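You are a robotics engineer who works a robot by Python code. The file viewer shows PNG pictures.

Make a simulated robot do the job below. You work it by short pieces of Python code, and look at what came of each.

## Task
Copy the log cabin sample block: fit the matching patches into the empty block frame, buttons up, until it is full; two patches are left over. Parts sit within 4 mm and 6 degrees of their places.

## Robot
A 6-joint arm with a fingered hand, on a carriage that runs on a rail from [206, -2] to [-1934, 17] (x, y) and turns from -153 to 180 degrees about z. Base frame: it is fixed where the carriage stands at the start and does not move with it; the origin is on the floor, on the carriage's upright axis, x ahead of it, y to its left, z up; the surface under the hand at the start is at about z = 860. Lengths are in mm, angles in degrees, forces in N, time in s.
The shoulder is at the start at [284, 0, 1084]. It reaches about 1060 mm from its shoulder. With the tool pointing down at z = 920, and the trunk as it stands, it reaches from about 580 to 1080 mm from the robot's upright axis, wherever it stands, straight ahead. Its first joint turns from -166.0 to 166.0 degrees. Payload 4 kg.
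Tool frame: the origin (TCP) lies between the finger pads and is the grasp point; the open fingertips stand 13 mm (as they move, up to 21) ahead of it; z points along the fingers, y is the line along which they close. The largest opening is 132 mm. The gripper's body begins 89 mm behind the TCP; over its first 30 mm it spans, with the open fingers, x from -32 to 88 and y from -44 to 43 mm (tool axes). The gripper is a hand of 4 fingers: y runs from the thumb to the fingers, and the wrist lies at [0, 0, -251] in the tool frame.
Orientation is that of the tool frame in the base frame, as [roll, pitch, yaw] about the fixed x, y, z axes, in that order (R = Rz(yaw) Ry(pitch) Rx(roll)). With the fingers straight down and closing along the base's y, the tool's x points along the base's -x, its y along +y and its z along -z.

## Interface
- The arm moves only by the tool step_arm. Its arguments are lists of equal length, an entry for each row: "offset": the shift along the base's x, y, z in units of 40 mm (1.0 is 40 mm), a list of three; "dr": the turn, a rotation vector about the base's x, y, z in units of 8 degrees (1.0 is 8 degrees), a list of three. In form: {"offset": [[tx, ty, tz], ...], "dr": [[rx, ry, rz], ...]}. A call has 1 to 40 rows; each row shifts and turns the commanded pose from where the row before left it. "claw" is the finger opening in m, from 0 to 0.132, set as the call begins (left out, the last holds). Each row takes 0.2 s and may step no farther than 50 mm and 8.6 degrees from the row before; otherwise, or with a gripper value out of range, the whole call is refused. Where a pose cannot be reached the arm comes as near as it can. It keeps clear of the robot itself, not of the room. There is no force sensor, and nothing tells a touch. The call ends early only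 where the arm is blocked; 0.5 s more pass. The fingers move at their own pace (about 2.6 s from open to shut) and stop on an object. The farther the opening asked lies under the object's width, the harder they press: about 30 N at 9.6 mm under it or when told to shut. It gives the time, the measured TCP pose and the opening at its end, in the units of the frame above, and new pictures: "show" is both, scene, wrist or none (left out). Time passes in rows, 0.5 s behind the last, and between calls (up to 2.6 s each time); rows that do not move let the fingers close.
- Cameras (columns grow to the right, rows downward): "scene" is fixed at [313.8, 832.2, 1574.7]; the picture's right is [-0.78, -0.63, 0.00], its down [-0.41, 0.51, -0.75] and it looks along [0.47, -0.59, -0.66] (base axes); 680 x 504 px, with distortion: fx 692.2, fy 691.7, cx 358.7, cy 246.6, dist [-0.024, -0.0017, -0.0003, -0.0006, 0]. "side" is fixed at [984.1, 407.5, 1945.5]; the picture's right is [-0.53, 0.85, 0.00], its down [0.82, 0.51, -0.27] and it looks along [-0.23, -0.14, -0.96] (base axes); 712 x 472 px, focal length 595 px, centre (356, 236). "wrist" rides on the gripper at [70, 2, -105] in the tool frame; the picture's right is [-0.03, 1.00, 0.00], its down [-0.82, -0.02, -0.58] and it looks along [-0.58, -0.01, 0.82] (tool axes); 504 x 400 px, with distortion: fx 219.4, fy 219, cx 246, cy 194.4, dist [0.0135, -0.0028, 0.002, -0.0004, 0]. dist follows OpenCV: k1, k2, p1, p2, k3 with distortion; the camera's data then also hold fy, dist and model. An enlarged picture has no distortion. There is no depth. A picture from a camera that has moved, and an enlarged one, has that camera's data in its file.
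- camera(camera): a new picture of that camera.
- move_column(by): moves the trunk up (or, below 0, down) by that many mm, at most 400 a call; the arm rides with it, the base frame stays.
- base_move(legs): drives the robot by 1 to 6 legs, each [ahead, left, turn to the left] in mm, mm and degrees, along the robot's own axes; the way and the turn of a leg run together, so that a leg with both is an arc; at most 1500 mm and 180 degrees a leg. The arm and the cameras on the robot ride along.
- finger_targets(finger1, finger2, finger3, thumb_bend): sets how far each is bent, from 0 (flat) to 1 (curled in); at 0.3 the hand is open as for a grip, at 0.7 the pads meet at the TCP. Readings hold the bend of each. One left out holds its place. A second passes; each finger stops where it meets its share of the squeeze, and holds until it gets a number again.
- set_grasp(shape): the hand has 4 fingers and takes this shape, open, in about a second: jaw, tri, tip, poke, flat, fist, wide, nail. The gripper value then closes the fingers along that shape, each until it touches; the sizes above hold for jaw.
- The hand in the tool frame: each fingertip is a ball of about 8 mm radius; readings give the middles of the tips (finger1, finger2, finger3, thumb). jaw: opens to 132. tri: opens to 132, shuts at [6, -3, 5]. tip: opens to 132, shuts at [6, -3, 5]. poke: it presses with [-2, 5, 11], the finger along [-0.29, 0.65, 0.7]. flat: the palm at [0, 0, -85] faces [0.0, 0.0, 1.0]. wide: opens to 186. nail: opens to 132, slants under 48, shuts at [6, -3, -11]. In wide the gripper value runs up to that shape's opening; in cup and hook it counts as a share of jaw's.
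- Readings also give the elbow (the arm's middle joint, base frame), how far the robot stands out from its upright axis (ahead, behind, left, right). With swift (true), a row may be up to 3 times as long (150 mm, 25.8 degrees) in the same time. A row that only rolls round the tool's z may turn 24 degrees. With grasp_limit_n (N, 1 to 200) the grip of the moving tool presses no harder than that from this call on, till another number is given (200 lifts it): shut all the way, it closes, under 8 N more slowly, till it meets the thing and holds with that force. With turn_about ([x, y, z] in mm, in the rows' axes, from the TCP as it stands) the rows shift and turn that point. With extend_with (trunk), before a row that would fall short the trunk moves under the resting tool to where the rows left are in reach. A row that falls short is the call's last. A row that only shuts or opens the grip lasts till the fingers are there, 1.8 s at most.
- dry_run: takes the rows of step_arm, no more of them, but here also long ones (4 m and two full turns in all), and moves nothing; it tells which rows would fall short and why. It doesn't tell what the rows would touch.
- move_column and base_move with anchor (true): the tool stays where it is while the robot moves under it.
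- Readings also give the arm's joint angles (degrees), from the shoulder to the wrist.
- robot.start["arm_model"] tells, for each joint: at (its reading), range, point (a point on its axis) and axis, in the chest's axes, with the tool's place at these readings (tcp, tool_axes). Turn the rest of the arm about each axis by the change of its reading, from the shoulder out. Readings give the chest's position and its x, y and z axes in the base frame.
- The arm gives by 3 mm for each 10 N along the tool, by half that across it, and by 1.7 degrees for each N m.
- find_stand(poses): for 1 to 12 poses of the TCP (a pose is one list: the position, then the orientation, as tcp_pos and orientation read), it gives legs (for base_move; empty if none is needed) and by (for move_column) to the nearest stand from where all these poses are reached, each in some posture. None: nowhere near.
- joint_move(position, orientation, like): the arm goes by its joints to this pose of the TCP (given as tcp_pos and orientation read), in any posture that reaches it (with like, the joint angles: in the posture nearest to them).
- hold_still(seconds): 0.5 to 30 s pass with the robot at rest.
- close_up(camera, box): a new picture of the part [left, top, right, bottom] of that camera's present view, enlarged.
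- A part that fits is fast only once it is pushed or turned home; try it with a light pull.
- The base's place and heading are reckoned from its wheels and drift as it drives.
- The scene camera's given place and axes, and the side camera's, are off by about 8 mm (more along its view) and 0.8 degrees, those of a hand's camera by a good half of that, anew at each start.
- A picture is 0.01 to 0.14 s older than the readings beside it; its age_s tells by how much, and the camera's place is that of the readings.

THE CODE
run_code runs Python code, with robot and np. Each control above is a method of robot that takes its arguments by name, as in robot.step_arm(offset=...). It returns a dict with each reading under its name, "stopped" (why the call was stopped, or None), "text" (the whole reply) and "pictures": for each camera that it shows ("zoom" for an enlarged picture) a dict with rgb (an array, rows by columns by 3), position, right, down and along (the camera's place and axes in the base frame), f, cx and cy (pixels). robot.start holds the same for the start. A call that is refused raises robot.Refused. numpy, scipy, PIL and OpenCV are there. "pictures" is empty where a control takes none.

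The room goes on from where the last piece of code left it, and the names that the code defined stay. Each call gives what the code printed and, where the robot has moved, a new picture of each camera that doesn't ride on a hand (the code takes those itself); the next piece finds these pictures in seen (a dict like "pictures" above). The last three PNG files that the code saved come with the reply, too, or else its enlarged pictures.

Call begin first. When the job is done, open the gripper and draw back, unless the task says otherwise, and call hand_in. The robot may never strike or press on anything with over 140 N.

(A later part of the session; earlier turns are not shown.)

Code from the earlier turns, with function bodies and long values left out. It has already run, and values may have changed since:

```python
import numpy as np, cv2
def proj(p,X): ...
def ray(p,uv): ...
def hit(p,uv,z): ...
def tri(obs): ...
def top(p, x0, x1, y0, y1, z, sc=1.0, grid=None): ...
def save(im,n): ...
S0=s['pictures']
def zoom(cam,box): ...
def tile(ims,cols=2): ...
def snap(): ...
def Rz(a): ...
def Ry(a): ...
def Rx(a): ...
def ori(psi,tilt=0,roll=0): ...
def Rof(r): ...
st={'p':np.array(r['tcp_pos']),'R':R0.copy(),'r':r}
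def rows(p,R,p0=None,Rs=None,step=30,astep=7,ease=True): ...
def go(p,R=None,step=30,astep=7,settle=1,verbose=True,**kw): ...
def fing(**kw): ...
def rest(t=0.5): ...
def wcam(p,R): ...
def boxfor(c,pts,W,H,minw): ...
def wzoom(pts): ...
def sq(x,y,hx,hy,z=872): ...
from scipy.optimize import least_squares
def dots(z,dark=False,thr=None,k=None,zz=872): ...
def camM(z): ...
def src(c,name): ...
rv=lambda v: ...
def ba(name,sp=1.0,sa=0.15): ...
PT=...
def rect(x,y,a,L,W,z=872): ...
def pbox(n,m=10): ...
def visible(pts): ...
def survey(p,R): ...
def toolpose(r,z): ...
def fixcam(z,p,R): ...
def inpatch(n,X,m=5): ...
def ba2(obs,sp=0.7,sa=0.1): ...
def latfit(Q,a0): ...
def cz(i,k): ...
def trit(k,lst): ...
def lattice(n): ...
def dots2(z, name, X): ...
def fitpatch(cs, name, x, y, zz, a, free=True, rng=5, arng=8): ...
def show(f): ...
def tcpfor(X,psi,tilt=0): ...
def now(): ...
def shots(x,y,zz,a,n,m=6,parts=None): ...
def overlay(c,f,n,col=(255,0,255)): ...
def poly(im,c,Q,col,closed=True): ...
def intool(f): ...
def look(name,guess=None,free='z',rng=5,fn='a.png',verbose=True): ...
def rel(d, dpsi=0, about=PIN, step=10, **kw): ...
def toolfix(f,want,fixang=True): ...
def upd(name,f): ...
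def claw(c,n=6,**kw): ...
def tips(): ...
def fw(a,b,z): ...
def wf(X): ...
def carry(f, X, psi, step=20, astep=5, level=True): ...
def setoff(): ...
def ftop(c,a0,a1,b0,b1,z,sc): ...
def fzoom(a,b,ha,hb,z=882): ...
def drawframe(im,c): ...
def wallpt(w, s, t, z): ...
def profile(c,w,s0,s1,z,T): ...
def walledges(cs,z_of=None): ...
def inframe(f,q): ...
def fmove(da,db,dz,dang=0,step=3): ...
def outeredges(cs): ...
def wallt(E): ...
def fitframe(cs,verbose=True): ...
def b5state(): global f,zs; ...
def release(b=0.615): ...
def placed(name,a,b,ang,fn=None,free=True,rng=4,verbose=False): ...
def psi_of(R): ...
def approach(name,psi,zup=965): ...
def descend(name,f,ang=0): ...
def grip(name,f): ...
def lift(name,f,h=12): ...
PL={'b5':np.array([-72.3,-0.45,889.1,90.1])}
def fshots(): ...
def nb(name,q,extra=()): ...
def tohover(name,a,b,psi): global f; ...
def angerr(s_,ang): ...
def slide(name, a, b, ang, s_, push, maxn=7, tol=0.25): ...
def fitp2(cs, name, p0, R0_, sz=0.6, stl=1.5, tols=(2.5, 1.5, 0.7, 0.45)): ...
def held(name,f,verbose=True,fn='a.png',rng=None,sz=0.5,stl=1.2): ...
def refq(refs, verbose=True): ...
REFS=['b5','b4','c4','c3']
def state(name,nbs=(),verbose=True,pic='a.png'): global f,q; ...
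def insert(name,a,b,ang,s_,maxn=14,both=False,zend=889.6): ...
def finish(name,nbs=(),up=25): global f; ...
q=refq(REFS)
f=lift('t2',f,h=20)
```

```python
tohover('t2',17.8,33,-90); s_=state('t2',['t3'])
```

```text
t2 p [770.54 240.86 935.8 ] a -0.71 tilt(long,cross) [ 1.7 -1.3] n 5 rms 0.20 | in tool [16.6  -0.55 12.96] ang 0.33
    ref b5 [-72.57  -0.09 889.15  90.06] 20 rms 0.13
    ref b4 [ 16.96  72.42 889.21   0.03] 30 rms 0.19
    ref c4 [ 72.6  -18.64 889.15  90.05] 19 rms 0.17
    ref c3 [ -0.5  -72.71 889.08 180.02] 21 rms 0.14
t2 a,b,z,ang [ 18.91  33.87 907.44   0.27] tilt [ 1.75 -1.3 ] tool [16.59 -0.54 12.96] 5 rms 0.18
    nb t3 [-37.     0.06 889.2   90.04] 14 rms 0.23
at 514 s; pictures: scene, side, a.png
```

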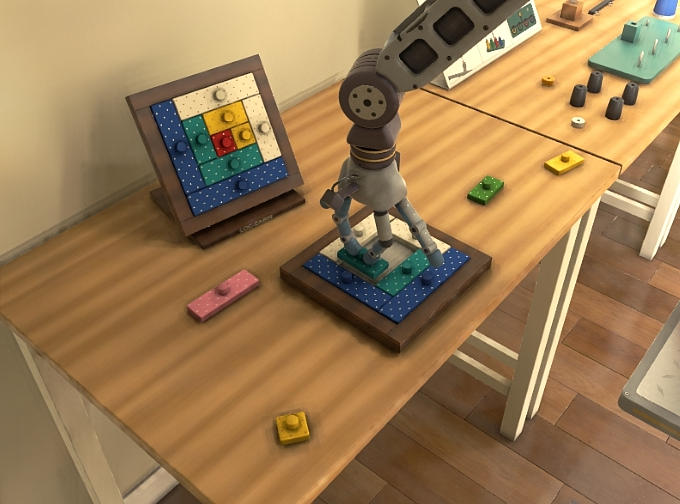

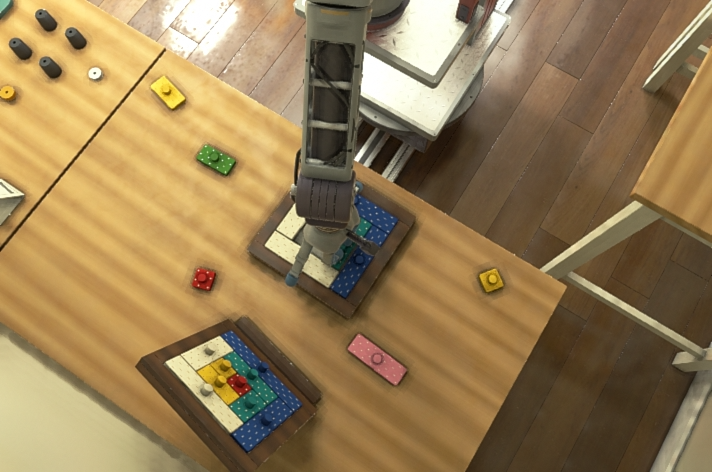

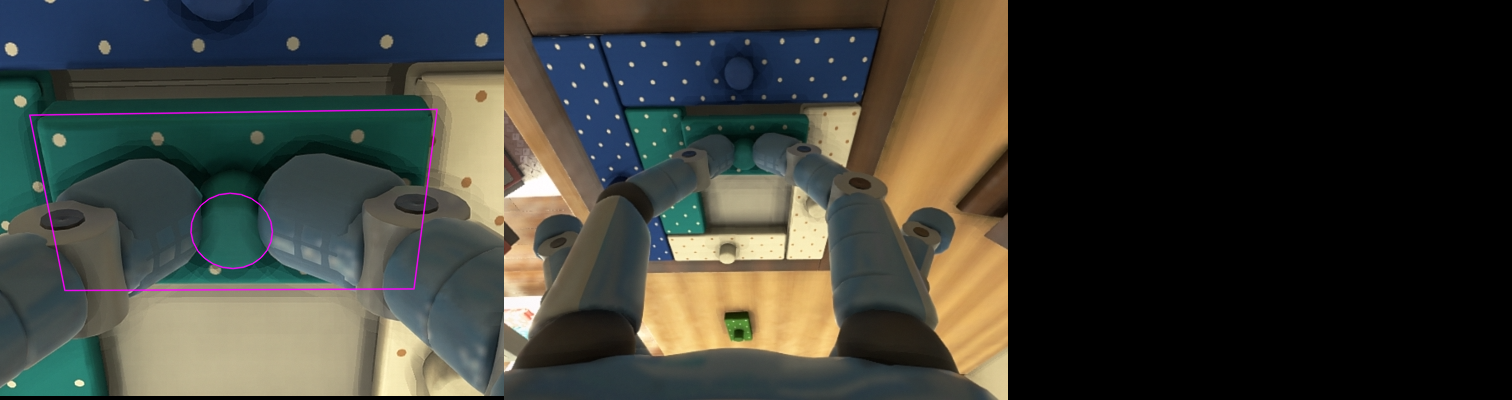

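```python
PL['b5'][1]=-0.15;PL['c3'][1]=-72.65;PL['t3'][1]=0.0
s_=insert('t2',17.6,33,0,s_)
if s_[2]<889.6:
    s_=slide('t2',17.8,36.8,0,s_,[0,1]); PL['t2']=s_
    if s_[1]>36.1: finish('t2',['t3'])
```

```text
t2 a,b,z,ang [ 18.28  33.27 901.05   0.26] tilt [ 1.8  -1.22] tool [16.56 -0.55 12.96] 5 rms 0.21
t2 a,b,z,ang [ 16.9   33.38 900.08   0.27] tilt [ 1.76 -1.21] tool [16.55 -0.55 12.96] 5 rms 0.16
t2 a,b,z,ang [ 18.35  33.28 898.98   0.29] tilt [ 1.9  -1.18] tool [16.58 -0.54 12.96] 5 rms 0.20
t2 a,b,z,ang [ 17.61  32.63 898.97   0.29] tilt [ 1.85 -1.14] tool [16.58 -0.54 12.96] 5 rms 0.19
t2 a,b,z,ang [ 17.59  32.61 896.84   0.3 ] tilt [ 1.85 -1.17] tool [16.58 -0.53 12.95] 5 rms 0.20
t2 a,b,z,ang [ 17.96  32.83 895.54   0.26] tilt [ 1.81 -1.15] tool [16.55 -0.55 12.96] 5 rms 0.19
t2 a,b,z,ang [ 17.99  32.84 894.11   0.28] tilt [ 1.9 -1.2] tool [16.56 -0.55 12.96] 5 rms 0.20
t2 a,b,z,ang [ 17.99  32.79 892.02   0.27] tilt [ 1.88 -1.2 ] tool [16.55 -0.55 12.97] 5 rms 0.18
t2 a,b,z,ang [ 18.11  32.83 890.42   0.19] tilt [ 1.2  -1.28] tool [16.54 -0.52 12.94] 5 rms 0.16
t2 a,b,z,ang [ 16.82  32.93 889.61   0.28] tilt [-0.15 -1.01] tool [16.48 -0.5  12.98] 5 rms 0.22
t2 a,b,z,ang [ 16.87  32.99 889.49   0.31] tilt [-0.59 -0.91] tool [16.41 -0.73 13.07] 5 rms 0.19
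DOWN
t2 a,b,z,ang [ 16.65  33.02 889.42   0.35] tilt [-0.75 -0.94] tool [16.39 -1.4  13.02] 5 rms 0.19
t2 a,b,z,ang [ 17.13  35.43 890.01   2.31] tilt [ 0.22 -1.31] tool [16.06 -1.61 13.01] 5 rms 0.28
t2 a,b,z,ang [ 17.01  35.7  889.98   1.92] tilt [ 0.24 -1.72] tool [15.9  -1.9  13.04] 5 rms 0.30
t2 a,b,z,ang [ 16.89  35.99 890.06   1.52] tilt [ 0.28 -1.89] tool [15.82 -2.06 13.04] 5 rms 0.30
t2 a,b,z,ang [ 16.48  36.98 889.95  -0.07] tilt [-0.01 -2.36] tool [15.42 -2.35 12.9 ] 6 rms 0.59
  tips [[17.9, 22.8, 4.1], [-18.4, 105.0, -14.8], [-17.7, -102.1, -12.6], [17.1, -22.6, 3.7]] [0.61, 0.0, 0.02, 0.6] w 29.3 fingers
    ref b5 [-72.47  -0.05 889.25  90.  ] 26 rms 0.16
    ref b4 [ 16.95  72.4  889.     0.03] 30 rms 0.20
    ref c4 [ 72.54 -18.6  889.21  90.06] 20 rms 0.26
    ref c3 [ -0.55 -72.72 889.16 180.07] 21 rms 0.17
PLACED t2 [ 16.6   36.82 889.08   0.02] 9 rms 0.36
    nb t3 [-36.93   0.61 889.27  90.  ] 15 rms 0.17
at 536 s; pictures: scene, side, a.png
```

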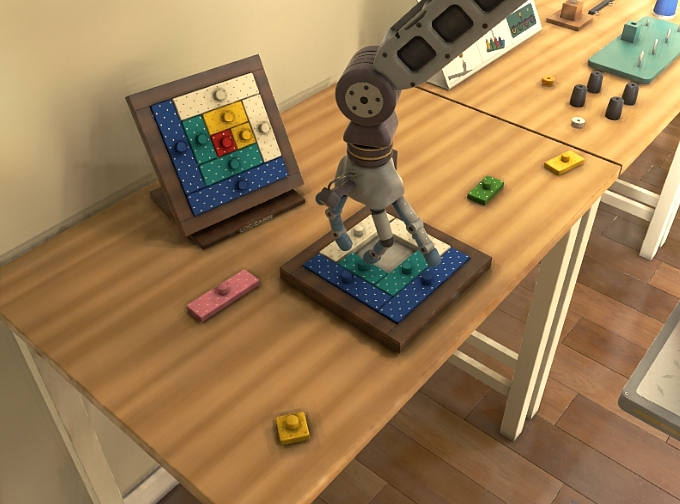

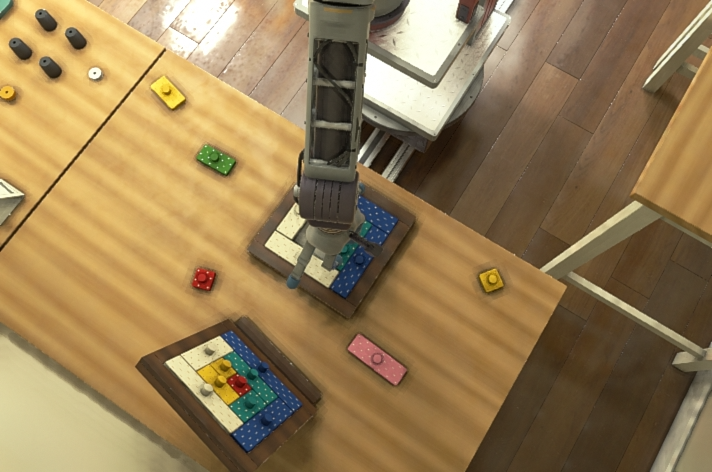

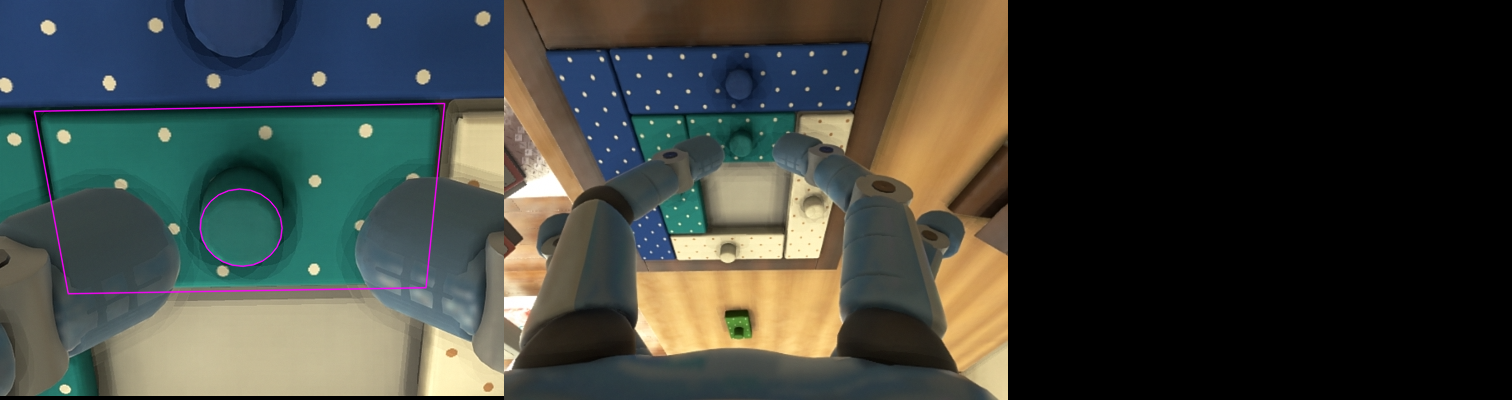

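```python
PL['t3']=np.array([-36.97,0.6,889.15,90.0])
for n_,uv in dict(bobbin=(578,124),spool1=(581,104),spool2=(613,116)).items(): print(n_,hit(S0['scene'],np.array(uv,float),863).round(0))
f=approach('y2',PT['y2'][2]-90)
```

```text
bobbin [ 723. -361.  863.]
spool1 [ 753. -438.  863.]
spool2 [ 682. -434.  863.]
y2 p [ 680.02 -232.61  873.12] a 75.25 tilt(long,cross) [-0.  0.] n 11 rms 0.23 | in tool [17.61 -1.64 52.72] ang -0.14
  tips [[17.8, 21.8, 5.8], [-18.6, 21.9, 5.4], [-18.2, -22.0, 6.2], [18.7, -21.8, 5.0]] [0.61, 0.61, 0.61, 0.62] w 27.0 tip
[29.7, 25.1, 0.0, 117.4, -0.4, 37.6, -104.8]
at 546 s; pictures: scene, side, a.png
```

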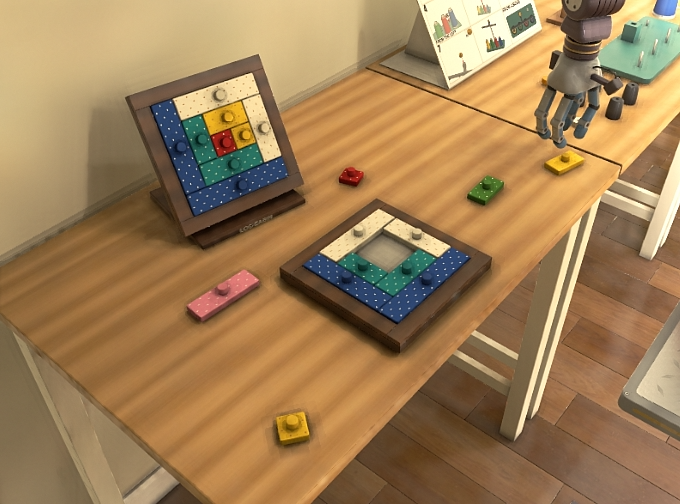

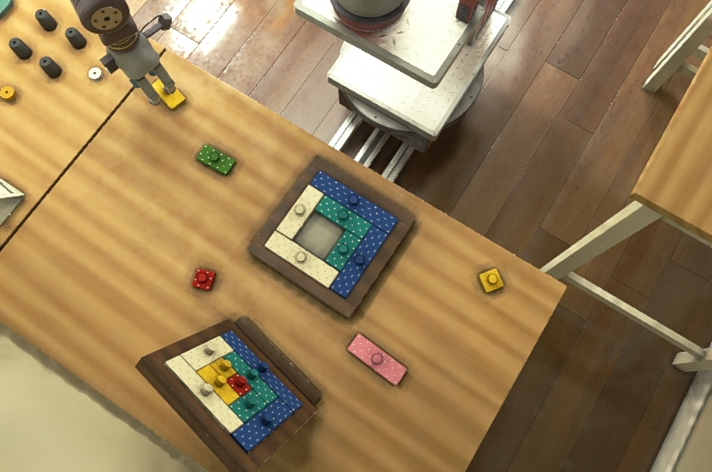

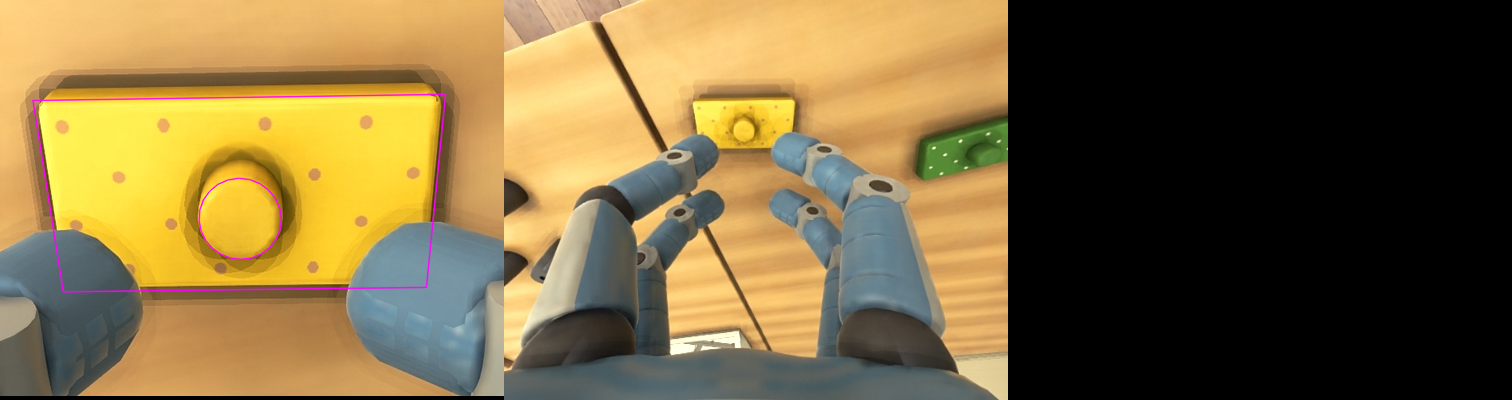

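```python
_dots2=dots2
def dots2(z,name,X):
    if name not in('y1','y2'): return _dots2(z,name,X)
    im=cv2.GaussianBlur(z['rgb'].astype(np.float32),(0,0),0.8)
    g=np.clip(255*im[...,2]/(im[...,1]+5)*1.2,0,255)
    c=dict(z);c['rgb']=np.repeat(g[...,None],3,2);return _dots2(c,'b5',X)
f=look('y2')
f=descend('y2',f); f=grip('y2',f)
```

```text
y2 p [ 680.02 -232.66  873.07] a 75.25 tilt(long,cross) [-0.  0.] n 12 rms 0.19 | in tool [17.61 -1.64 52.82] ang -0.14
y2 p [ 679.01 -233.7   872.88] a 75.25 tilt(long,cross) [-0.  0.] n 10 rms 0.17 | in tool [19.67  1.16 25.98] ang -0.13
y2 p [ 680.59 -233.45  873.24] a 75.25 tilt(long,cross) [-0. -0.] n 8 rms 0.16 | in tool [17.75 -0.29 15.92] ang -0.12
y2 p [ 679.88 -233.93  872.69] a 75.26 tilt(long,cross) [-0. -0.] n 8 rms 0.20 | in tool [17.77 -0.3  14.9 ] ang -0.12
y2 p [ 679.6  -233.22  872.08] a 75.28 tilt(long,cross) [-0. -0.] n 8 rms 0.19 | in tool [17.74 -0.31 13.97] ang -0.14
y2 p [ 679.88 -233.75  873.15] a 74.76 tilt(long,cross) [-0.6 -0.2] n 5 rms 0.11 | in tool [17.34 -0.75 12.85] ang -0.66
  tips [[18.0, 12.1, 4.8], [-18.2, 6.2, 1.5], [-17.7, -6.3, 2.0], [18.7, -13.2, 3.8]] [0.68, 0.71, 0.72, 0.66] w 11.2 tip
at 555 s; pictures: scene, side, a.png
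```

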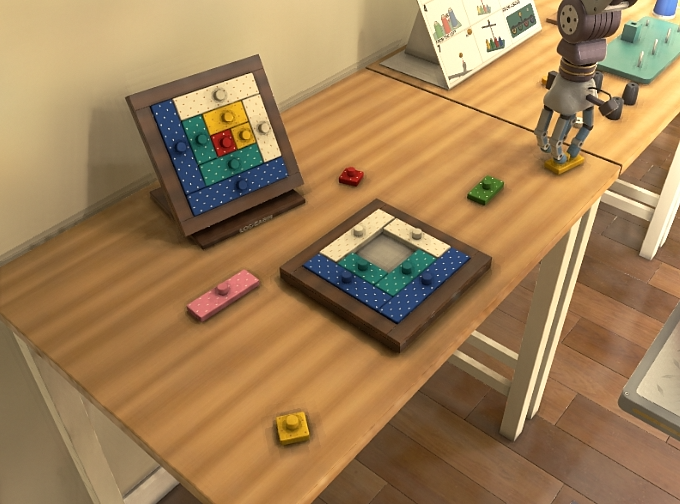

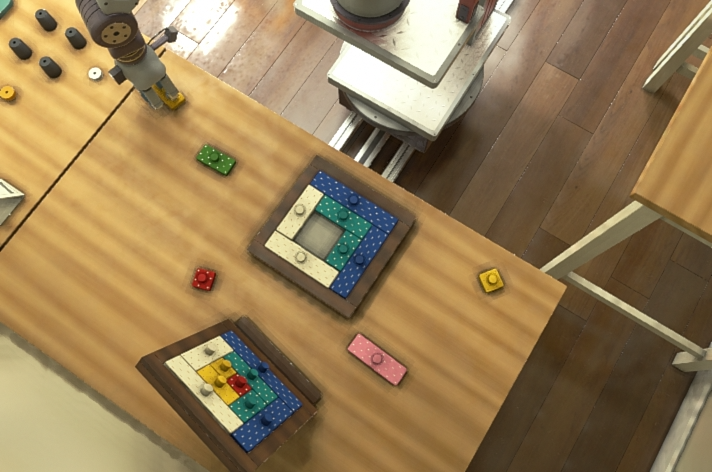

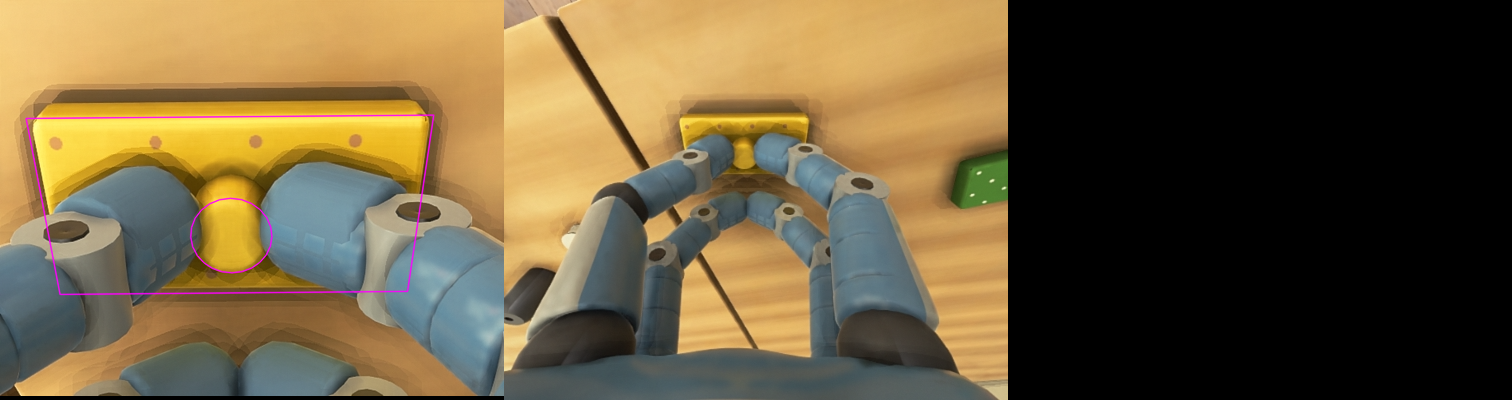

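```python
f=lift('y2',f,h=20)
assert f['p'][2]>885 and f['tp'][2]<15
tohover('y2',33,-17.9,0); s_=state('y2',['t2','t3'])
```

```text
y2 p [ 678.71 -234.56  895.35] a 74.76 tilt(long,cross) [-1.  -0.1] n 5 rms 0.08 | in tool [17.4  -0.78 12.56] ang -0.64
  tips [[18.0, 12.1, 4.8], [-18.5, 103.2, -13.6], [-17.6, -105.1, -15.5], [19.2, -12.7, 5.0]] [0.68, 0.01, 0.0, 0.67] w 10.1 fingers
y2 p [786.99 190.99 935.44] a 88.99 tilt(long,cross) [-0.6 -0.3] n 5 rms 0.08 | in tool [17.28 -0.8  12.47] ang -0.69
    ref b4 [ 16.97  72.46 889.09   0.02] 17 rms 0.23
    ref c4 [ 72.63 -18.69 889.08  90.05] 12 rms 0.19
    ref c3 [ -0.61 -72.64 889.35 180.08] 12 rms 0.16
y2 a,b,z,ang [ 34.73 -17.24 905.62  90.46] tilt [-0.71 -0.26] tool [17.27 -0.79 12.48] 5 rms 0.07
    nb t2 [ 16.57  36.88 889.24   0.11] 13 rms 0.46
    nb t3 [-37.07   0.56 889.2   90.02] 6 rms 0.05
at 573 s; pictures: scene, side, a.png
```

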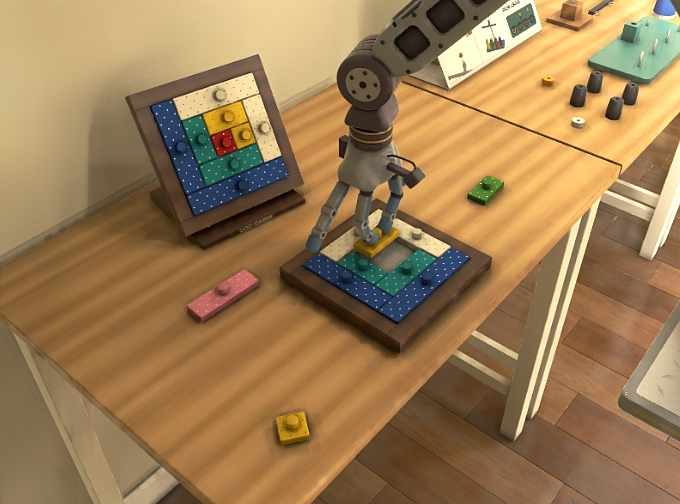

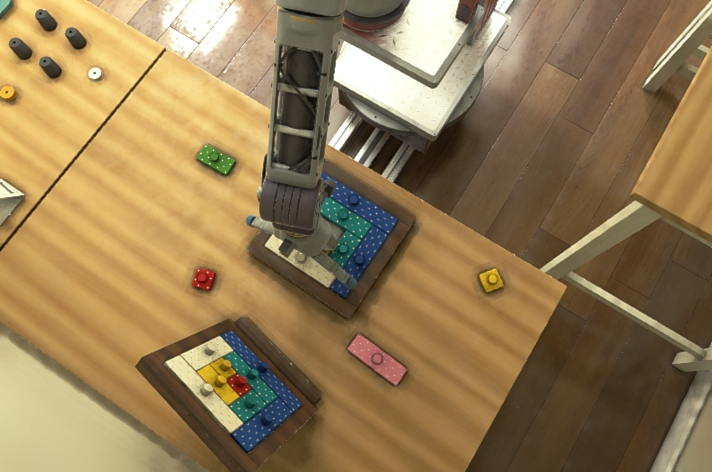

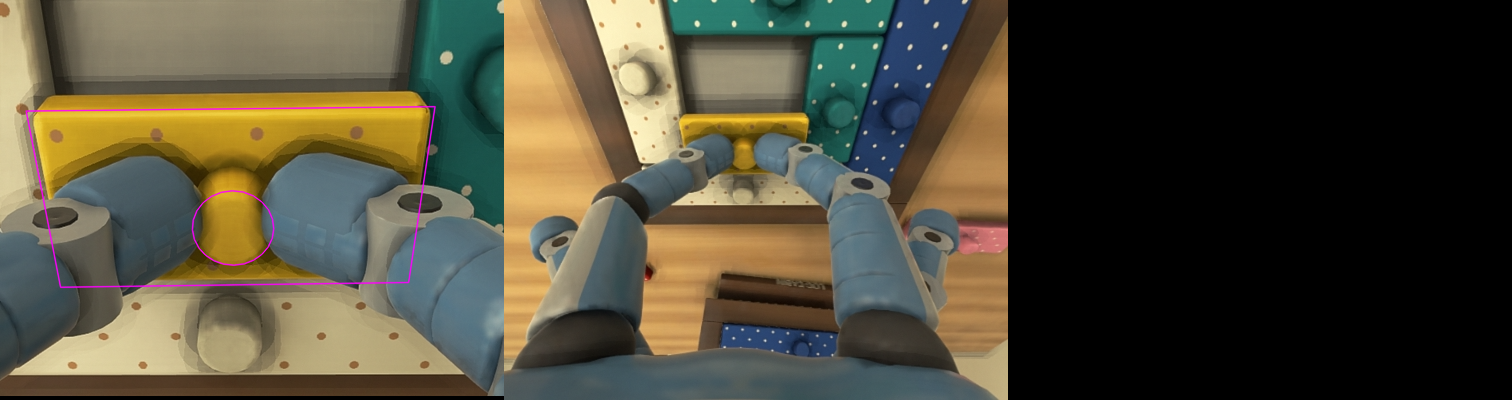

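```python
REFS=['b4','c4','c3','t2']
s_=insert('y2',33.5,-17.8,90,s_,zend=889.9)
if s_[2]<889.9:
    s_=slide('y2',36.95,-17.9,90,s_,[1,0]); PL['y2']=s_
    if s_[0]>36.2: finish('y2',['t3'])
```

```text
y2 a,b,z,ang [ 33.01 -18.71 901.89  89.97] tilt [-0.94  0.03] tool [17.27 -0.8  12.48] 5 rms 0.08
y2 a,b,z,ang [ 32.37 -17.92 901.89  89.97] tilt [-1.01  0.07] tool [17.28 -0.81 12.47] 5 rms 0.08
y2 a,b,z,ang [ 32.44 -17.9  900.38  89.98] tilt [-0.97 -0.  ] tool [17.26 -0.79 12.48] 5 rms 0.07
y2 a,b,z,ang [ 33.87 -18.01 898.31  89.95] tilt [-1.06  0.04] tool [17.25 -0.81 12.49] 5 rms 0.07
y2 a,b,z,ang [ 33.18 -17.25 897.26  89.96] tilt [-1.01  0.05] tool [17.25 -0.81 12.49] 5 rms 0.07
y2 a,b,z,ang [ 33.88 -18.01 896.2   89.97] tilt [-0.94  0.  ] tool [17.25 -0.81 12.49] 5 rms 0.07
y2 a,b,z,ang [ 33.19 -17.24 894.17  90.  ] tilt [-1.03  0.07] tool [17.26 -0.8  12.5 ] 5 rms 0.08
y2 a,b,z,ang [ 33.4  -17.53 891.55  89.98] tilt [-1.02  0.04] tool [17.26 -0.81 12.46] 5 rms 0.08
y2 a,b,z,ang [ 33.47 -17.52 890.13  90.01] tilt [-0.96  0.01] tool [17.27 -0.8  12.46] 5 rms 0.07
y2 a,b,z,ang [ 33.51 -17.5  889.2   90.  ] tilt [-0.83 -0.36] tool [17.18 -0.78 12.51] 5 rms 0.07
DOWN
y2 a,b,z,ang [ 33.52 -17.5  889.21  89.98] tilt [-0.87 -0.47] tool [17.18 -0.78 12.49] 5 rms 0.08
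y2 a,b,z,ang [ 36.52 -17.87 890.16  90.06] tilt [-0.97 -0.07] tool [17.21 -0.79 12.5 ] 5 rms 0.07
y2 a,b,z,ang [ 37.13 -18.65 889.26  89.74] tilt [-0.88 -0.25] tool [17.2  -0.77 12.5 ] 5 rms 0.08
  tips [[18.3, 24.9, 6.5], [-18.5, 103.2, -13.6], [-18.2, -103.1, -13.7], [19.2, -18.3, 3.0]] [0.6, 0.01, 0.0, 0.62] w 29.3 fingers
    ref b4 [ 16.98  72.5  888.99   0.02] 18 rms 0.20
    ref c4 [ 72.69 -18.64 889.02  90.06] 14 rms 0.20
    ref c3 [ -0.6  -72.68 889.32 180.02] 14 rms 0.21
    ref t2 [ 16.56  36.82 889.29   0.03] 12 rms 0.22
PLACED y2 [ 37.08 -19.11 889.25  90.  ] 10 rms 0.16
    nb t3 [-37.05   0.61 889.14  90.01] 6 rms 0.05
at 591 s; pictures: scene, side, a.png
```

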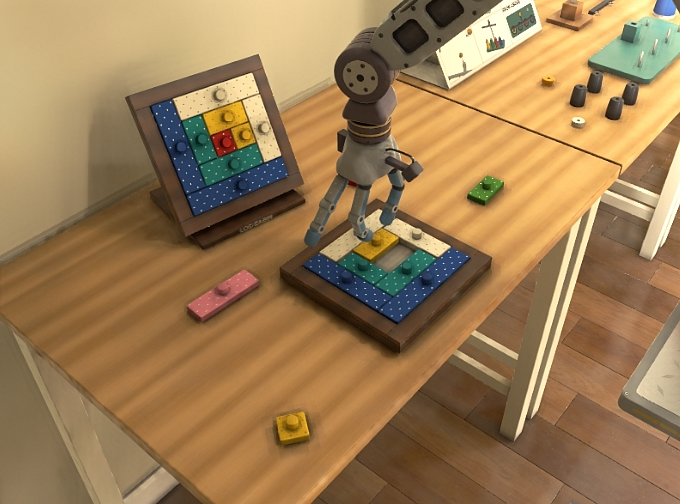

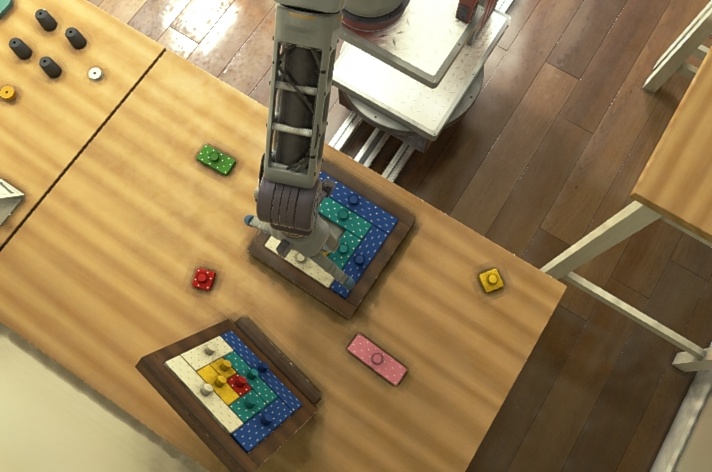

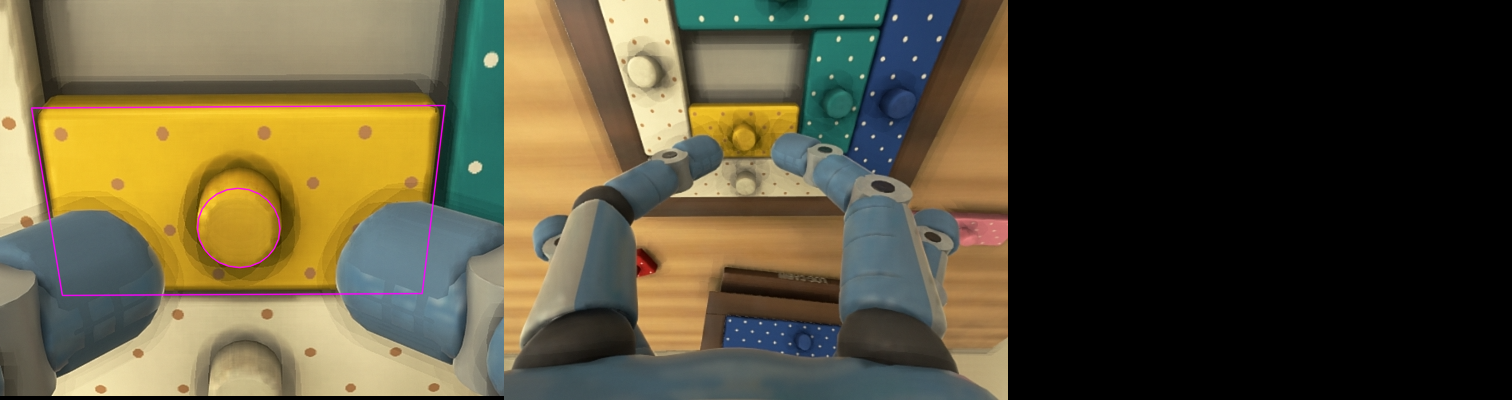

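```python
for n_,a,b in [('stand top right',(258,55),(136,360)),('stand bottom right',(303,185),(236,319)),('base right',(304,201),(245,317))]:
    print(n_,tri([(S0['scene'],np.array(a,float)),(S0['side'],np.array(b,float))]))
rel([0,0,965-st['p'][2]],step=20); go([720,380,965],ori(-80),verbose=False)
f=approach('y1',PT['y1'][2]+70-270)
```

```text
stand top right (array([1103.51081019,  110.02593391, 1070.09471702]), [array([ 3.1, -0.9]), array([1.1, 3.5])])
stand bottom right (array([976.71343171, 154.40050276, 891.01021283]), [array([ 2.7, -0.9]), array([0.9, 2.5])])
base right (array([966.12473955, 162.29936399, 867.89858401]), [array([ 3.9, -1.2]), array([1.3, 3.6])])
y1 p [672.34 506.64 874.3 ] a 53.27 tilt(long,cross) [-0.  0.] n 6 rms 0.14 | in tool [18.57  0.97 53.14] ang -70.55
  tips [[17.7, 21.2, 4.8], [-18.0, 22.0, 5.0], [-17.8, -22.4, 5.6], [18.5, -21.2, 4.8]] [0.62, 0.62, 0.61, 0.62] w 27.3 tip
[-53.2, 40.0, 0.0, 88.9, -0.1, 51.0, 109.5]
at 603 s; pictures: scene, side, a.png
```

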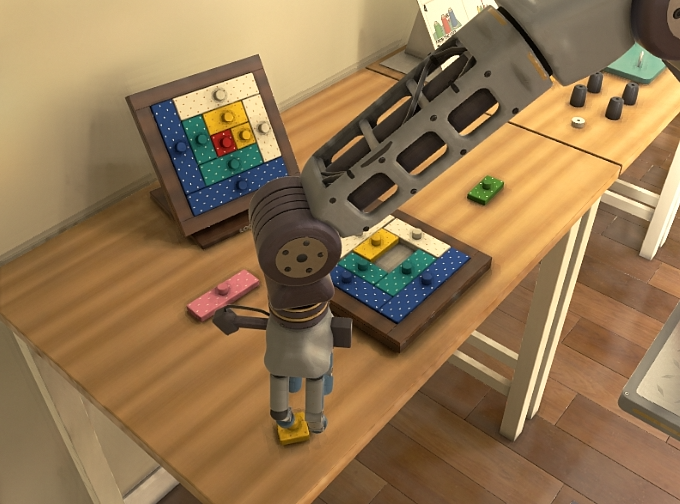

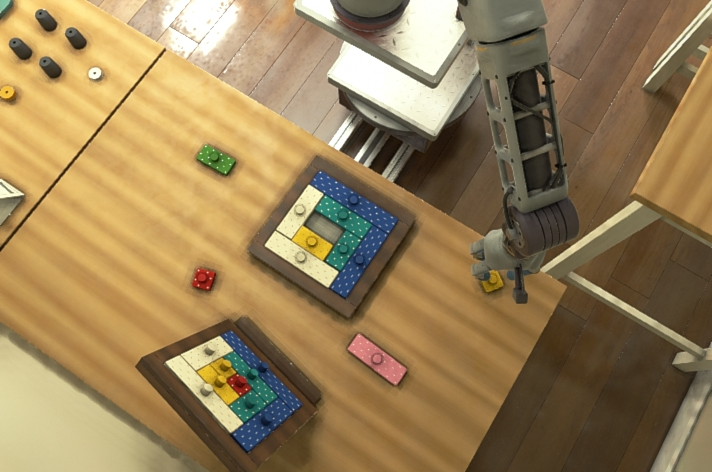

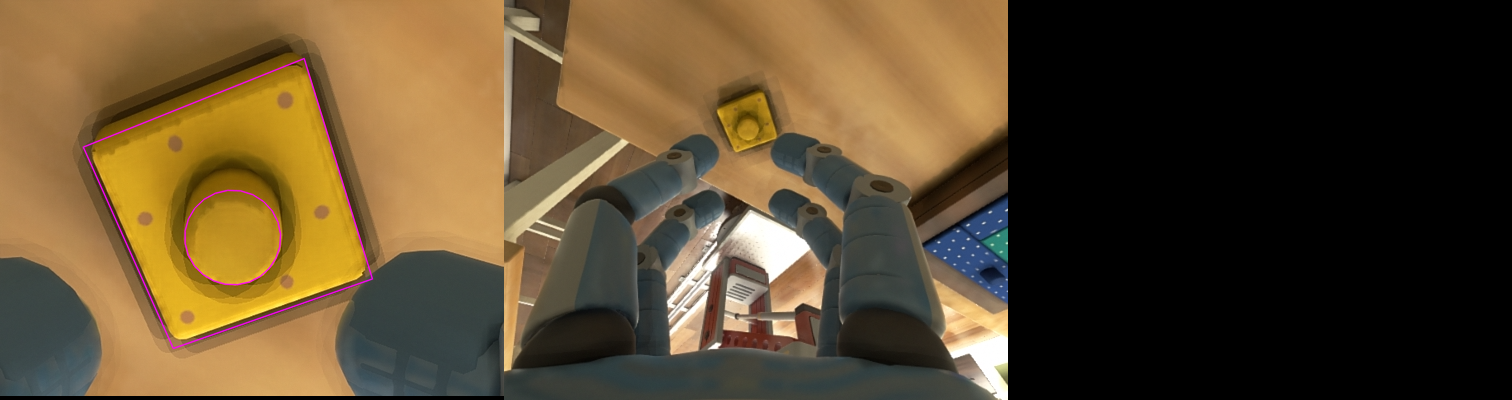

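```python
f=descend('y1',f,ang=-70); f=look('y1')
```

```text
y1 p [672.97 506.82 872.9 ] a 53.20 tilt(long,cross) [-0.  0.] n 6 rms 0.13 | in tool [16.85 -1.01 24.91] ang -69.58
y1 p [672.82 506.3  873.25] a 53.22 tilt(long,cross) [-0.  0.] n 6 rms 0.36 | in tool [18.35  0.59 15.84] ang -70.09
y1 p [672.85 506.32 873.08] a 53.23 tilt(long,cross) [-0.  0.] n 5 rms 0.19 | in tool [17.39  0.7  14.75] ang -70.08
y1 p [672.53 505.82 873.37] a 53.24 tilt(long,cross) [-0.  0.] n 6 rms 0.30 | in tool [17.28 -0.31 14.82] ang -70.07
y1 p [672.36 505.72 872.86] a 53.19 tilt(long,cross) [-0.  0.] n 6 rms 0.16 | in tool [18.28 -0.39 14.78] ang -70.09
y1 p [671.62 506.96 873.51] a 53.19 tilt(long,cross) [-0.  0.] n 6 rms 0.39 | in tool [17.27 -0.3  13.84] ang -70.06
y1 p [671.61 506.99 873.47] a 53.17 tilt(long,cross) [-0.  0.] n 6 rms 0.39 | in tool [17.26 -0.29 13.87] ang -70.08
at 611 s; pictures: scene, side, a.png
```

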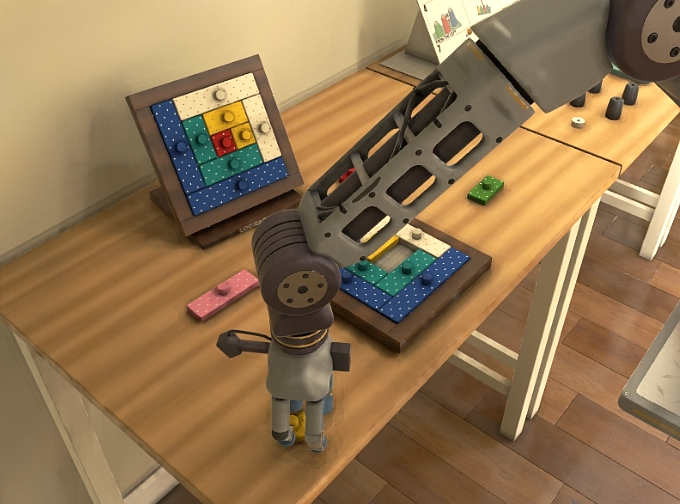

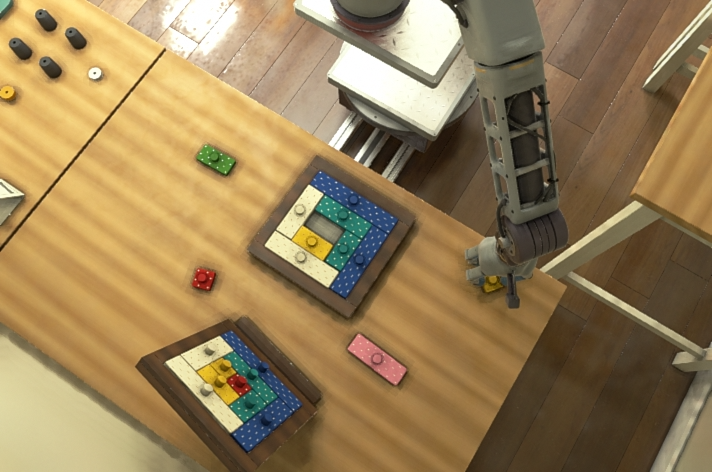

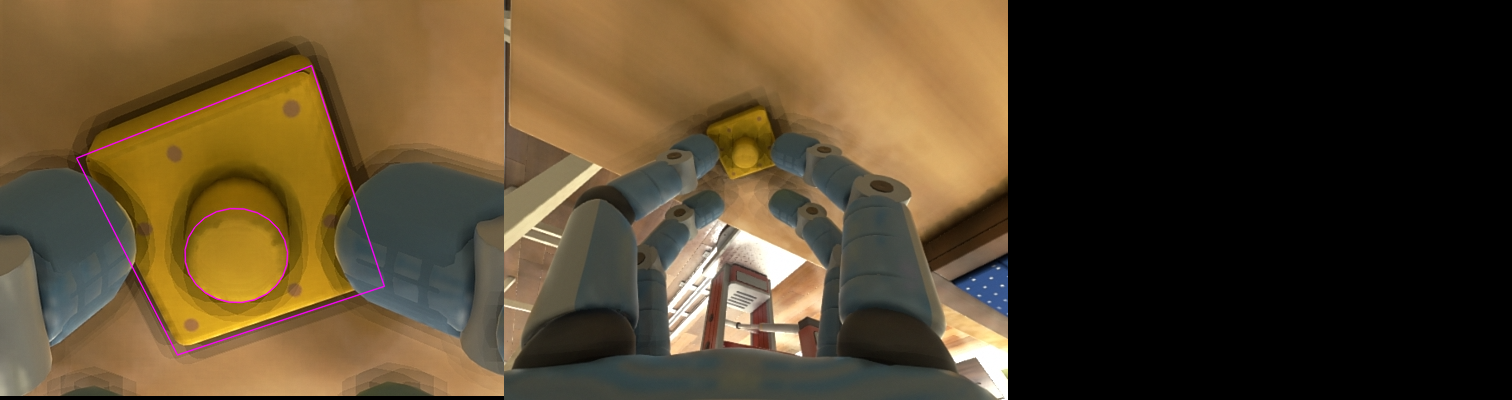

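```python
f=grip('y1',f)
assert 7<st['r']['width']<14 and abs(f['tp'][0]-17.8)<2 and abs(f['tp'][1])<2.5
f=lift('y1',f,h=15)
```

```text
y1 p [670.96 507.09 873.56] a 51.88 tilt(long,cross) [-0.2  0.5] n 3 rms 0.02 | in tool [16.78 -0.73 13.74] ang -71.37
  tips [[18.5, 12.6, 5.8], [-17.3, 7.3, 2.9], [-17.8, -5.5, 2.4], [18.6, -12.7, 4.9]] [0.67, 0.71, 0.71, 0.67] w 9.7 tip
y1 p [671.45 506.18 887.61] a 51.91 tilt(long,cross) [-0.5 -0.5] n 4 rms 0.77 | in tool [16.86 -0.85 13.83] ang -71.44
  tips [[18.5, 12.6, 5.8], [-17.8, 103.0, -12.9], [-17.4, -103.2, -12.8], [19.1, -12.6, 6.1]] [0.67, 0.0, 0.0, 0.67] w 11.2 fingers
at 622 s; pictures: scene, side, a.png
```

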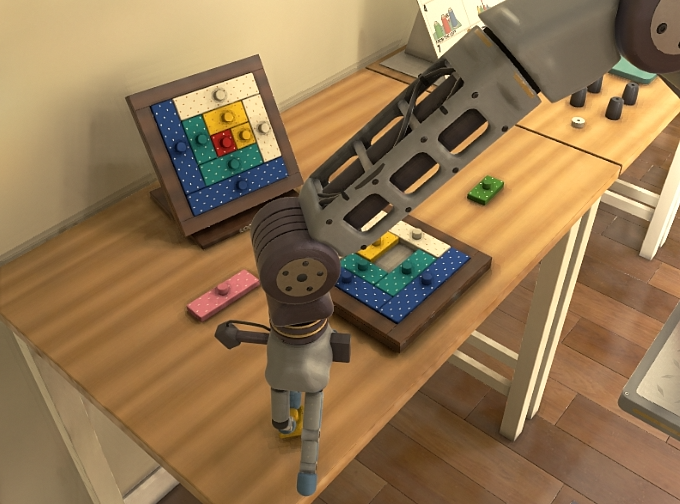

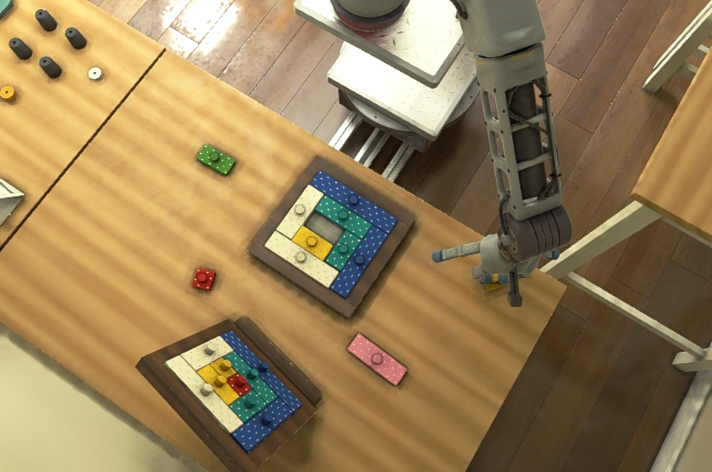

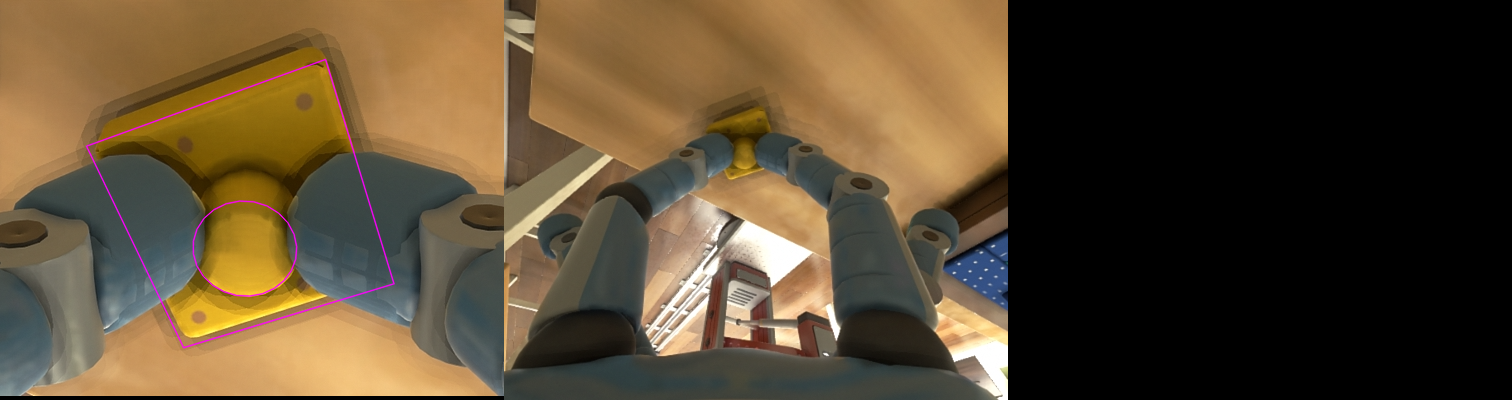

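```python
REFS=['b5','c4','c3','t3']
tohover('y1',0,-33.5,-180); s_=state('y1',['y2','t2']); print(psi_of(st['R']))
```

```text
y1 p [753.89 176.47 934.74] a 88.70 tilt(long,cross) [-0.9 -0.8] n 4 rms 0.73 | in tool [16.81 -0.88 13.88] ang -71.45
    ref b5 [-72.49  -0.08 889.23  90.02] 20 rms 0.19
    ref c4 [ 72.58 -18.56 889.16  90.03] 17 rms 0.15
    ref c3 [ -0.55 -72.83 889.   180.03] 9 rms 0.13
    ref t3 [-37.06   0.58 889.13  90.  ] 15 rms 0.25
y1 a,b,z,ang [  0.11 -34.35 907.47  90.16] tilt [-0.94 -0.79] tool [16.8  -0.88 13.88] 4 rms 0.73
    nb y2 [ 37.04 -19.08 889.21  89.99] 13 rms 0.15
    nb t2 [ 16.57  36.89 889.24   0.04] 5 rms 0.08
-109.90579629077662
at 630 s; pictures: scene, side, a.png
```

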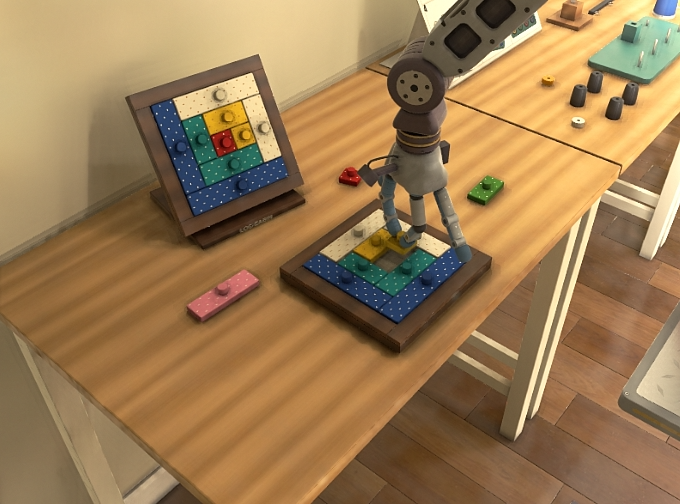

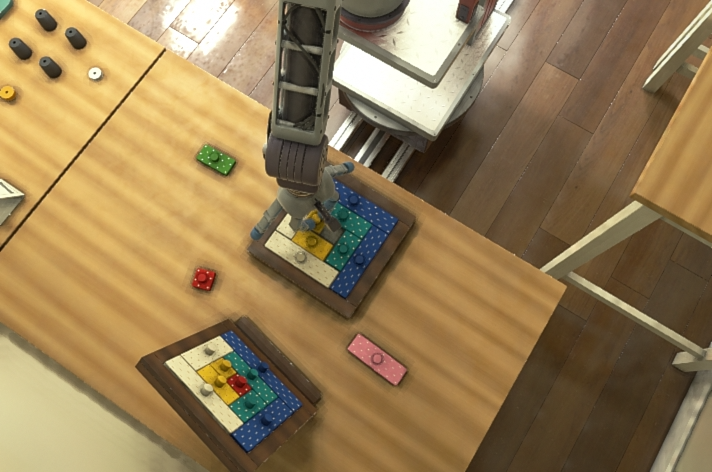

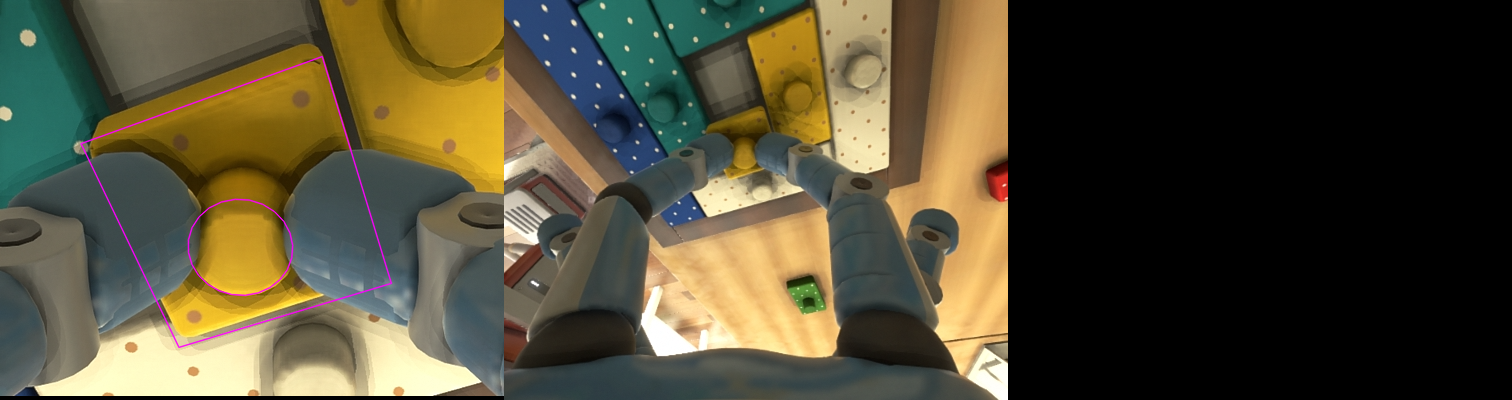

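```python
s_=insert('y1',0.0,-34,90,s_,both=True,zend=889.9)
if s_[2]<889.9:
    s_=slide('y1',0,-37.05,90,s_,[0,-1]); PL['y1']=s_
```

```text
y1 a,b,z,ang [  0.31 -34.2  901.56  90.14] tilt [-0.77 -0.67] tool [16.81 -0.88 13.86] 4 rms 0.75
y1 a,b,z,ang [ -0.47 -34.88 900.53  90.16] tilt [-0.88 -0.74] tool [16.79 -0.87 13.87] 4 rms 0.76
y1 a,b,z,ang [  0.29 -34.23 900.46  90.15] tilt [-0.84 -0.79] tool [16.77 -0.87 13.92] 4 rms 0.75
y1 a,b,z,ang [ -0.38 -33.45 898.5   90.14] tilt [-0.91 -0.76] tool [16.79 -0.87 13.89] 4 rms 0.68
y1 a,b,z,ang [ -0.17 -33.77 897.    90.15] tilt [-0.98 -0.64] tool [16.77 -0.87 13.89] 4 rms 0.77
y1 a,b,z,ang [  0.56 -34.51 895.64  90.14] tilt [-0.91 -0.67] tool [16.78 -0.86 13.89] 4 rms 0.74
y1 a,b,z,ang [ -0.07 -33.73 893.73  90.14] tilt [-0.86 -0.74] tool [16.8  -0.87 13.82] 4 rms 0.71
y1 a,b,z,ang [ -0.09 -33.73 891.65  90.15] tilt [-0.9  -0.72] tool [16.81 -0.87 13.83] 4 rms 0.69
y1 a,b,z,ang [ -0.2  -35.15 889.61  90.15] tilt [-0.92 -0.68] tool [16.8  -0.87 13.84] 4 rms 0.71
DOWN
y1 a,b,z,ang [ -0.16 -35.13 890.61  90.15] tilt [-0.83 -0.66] tool [16.79 -0.86 13.86] 4 rms 0.70
y1 a,b,z,ang [  0.39 -37.31 890.49  90.11] tilt [-0.84 -0.78] tool [16.8  -0.86 13.87] 4 rms 0.71
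at 643 s; pictures: scene, side, a.png
```

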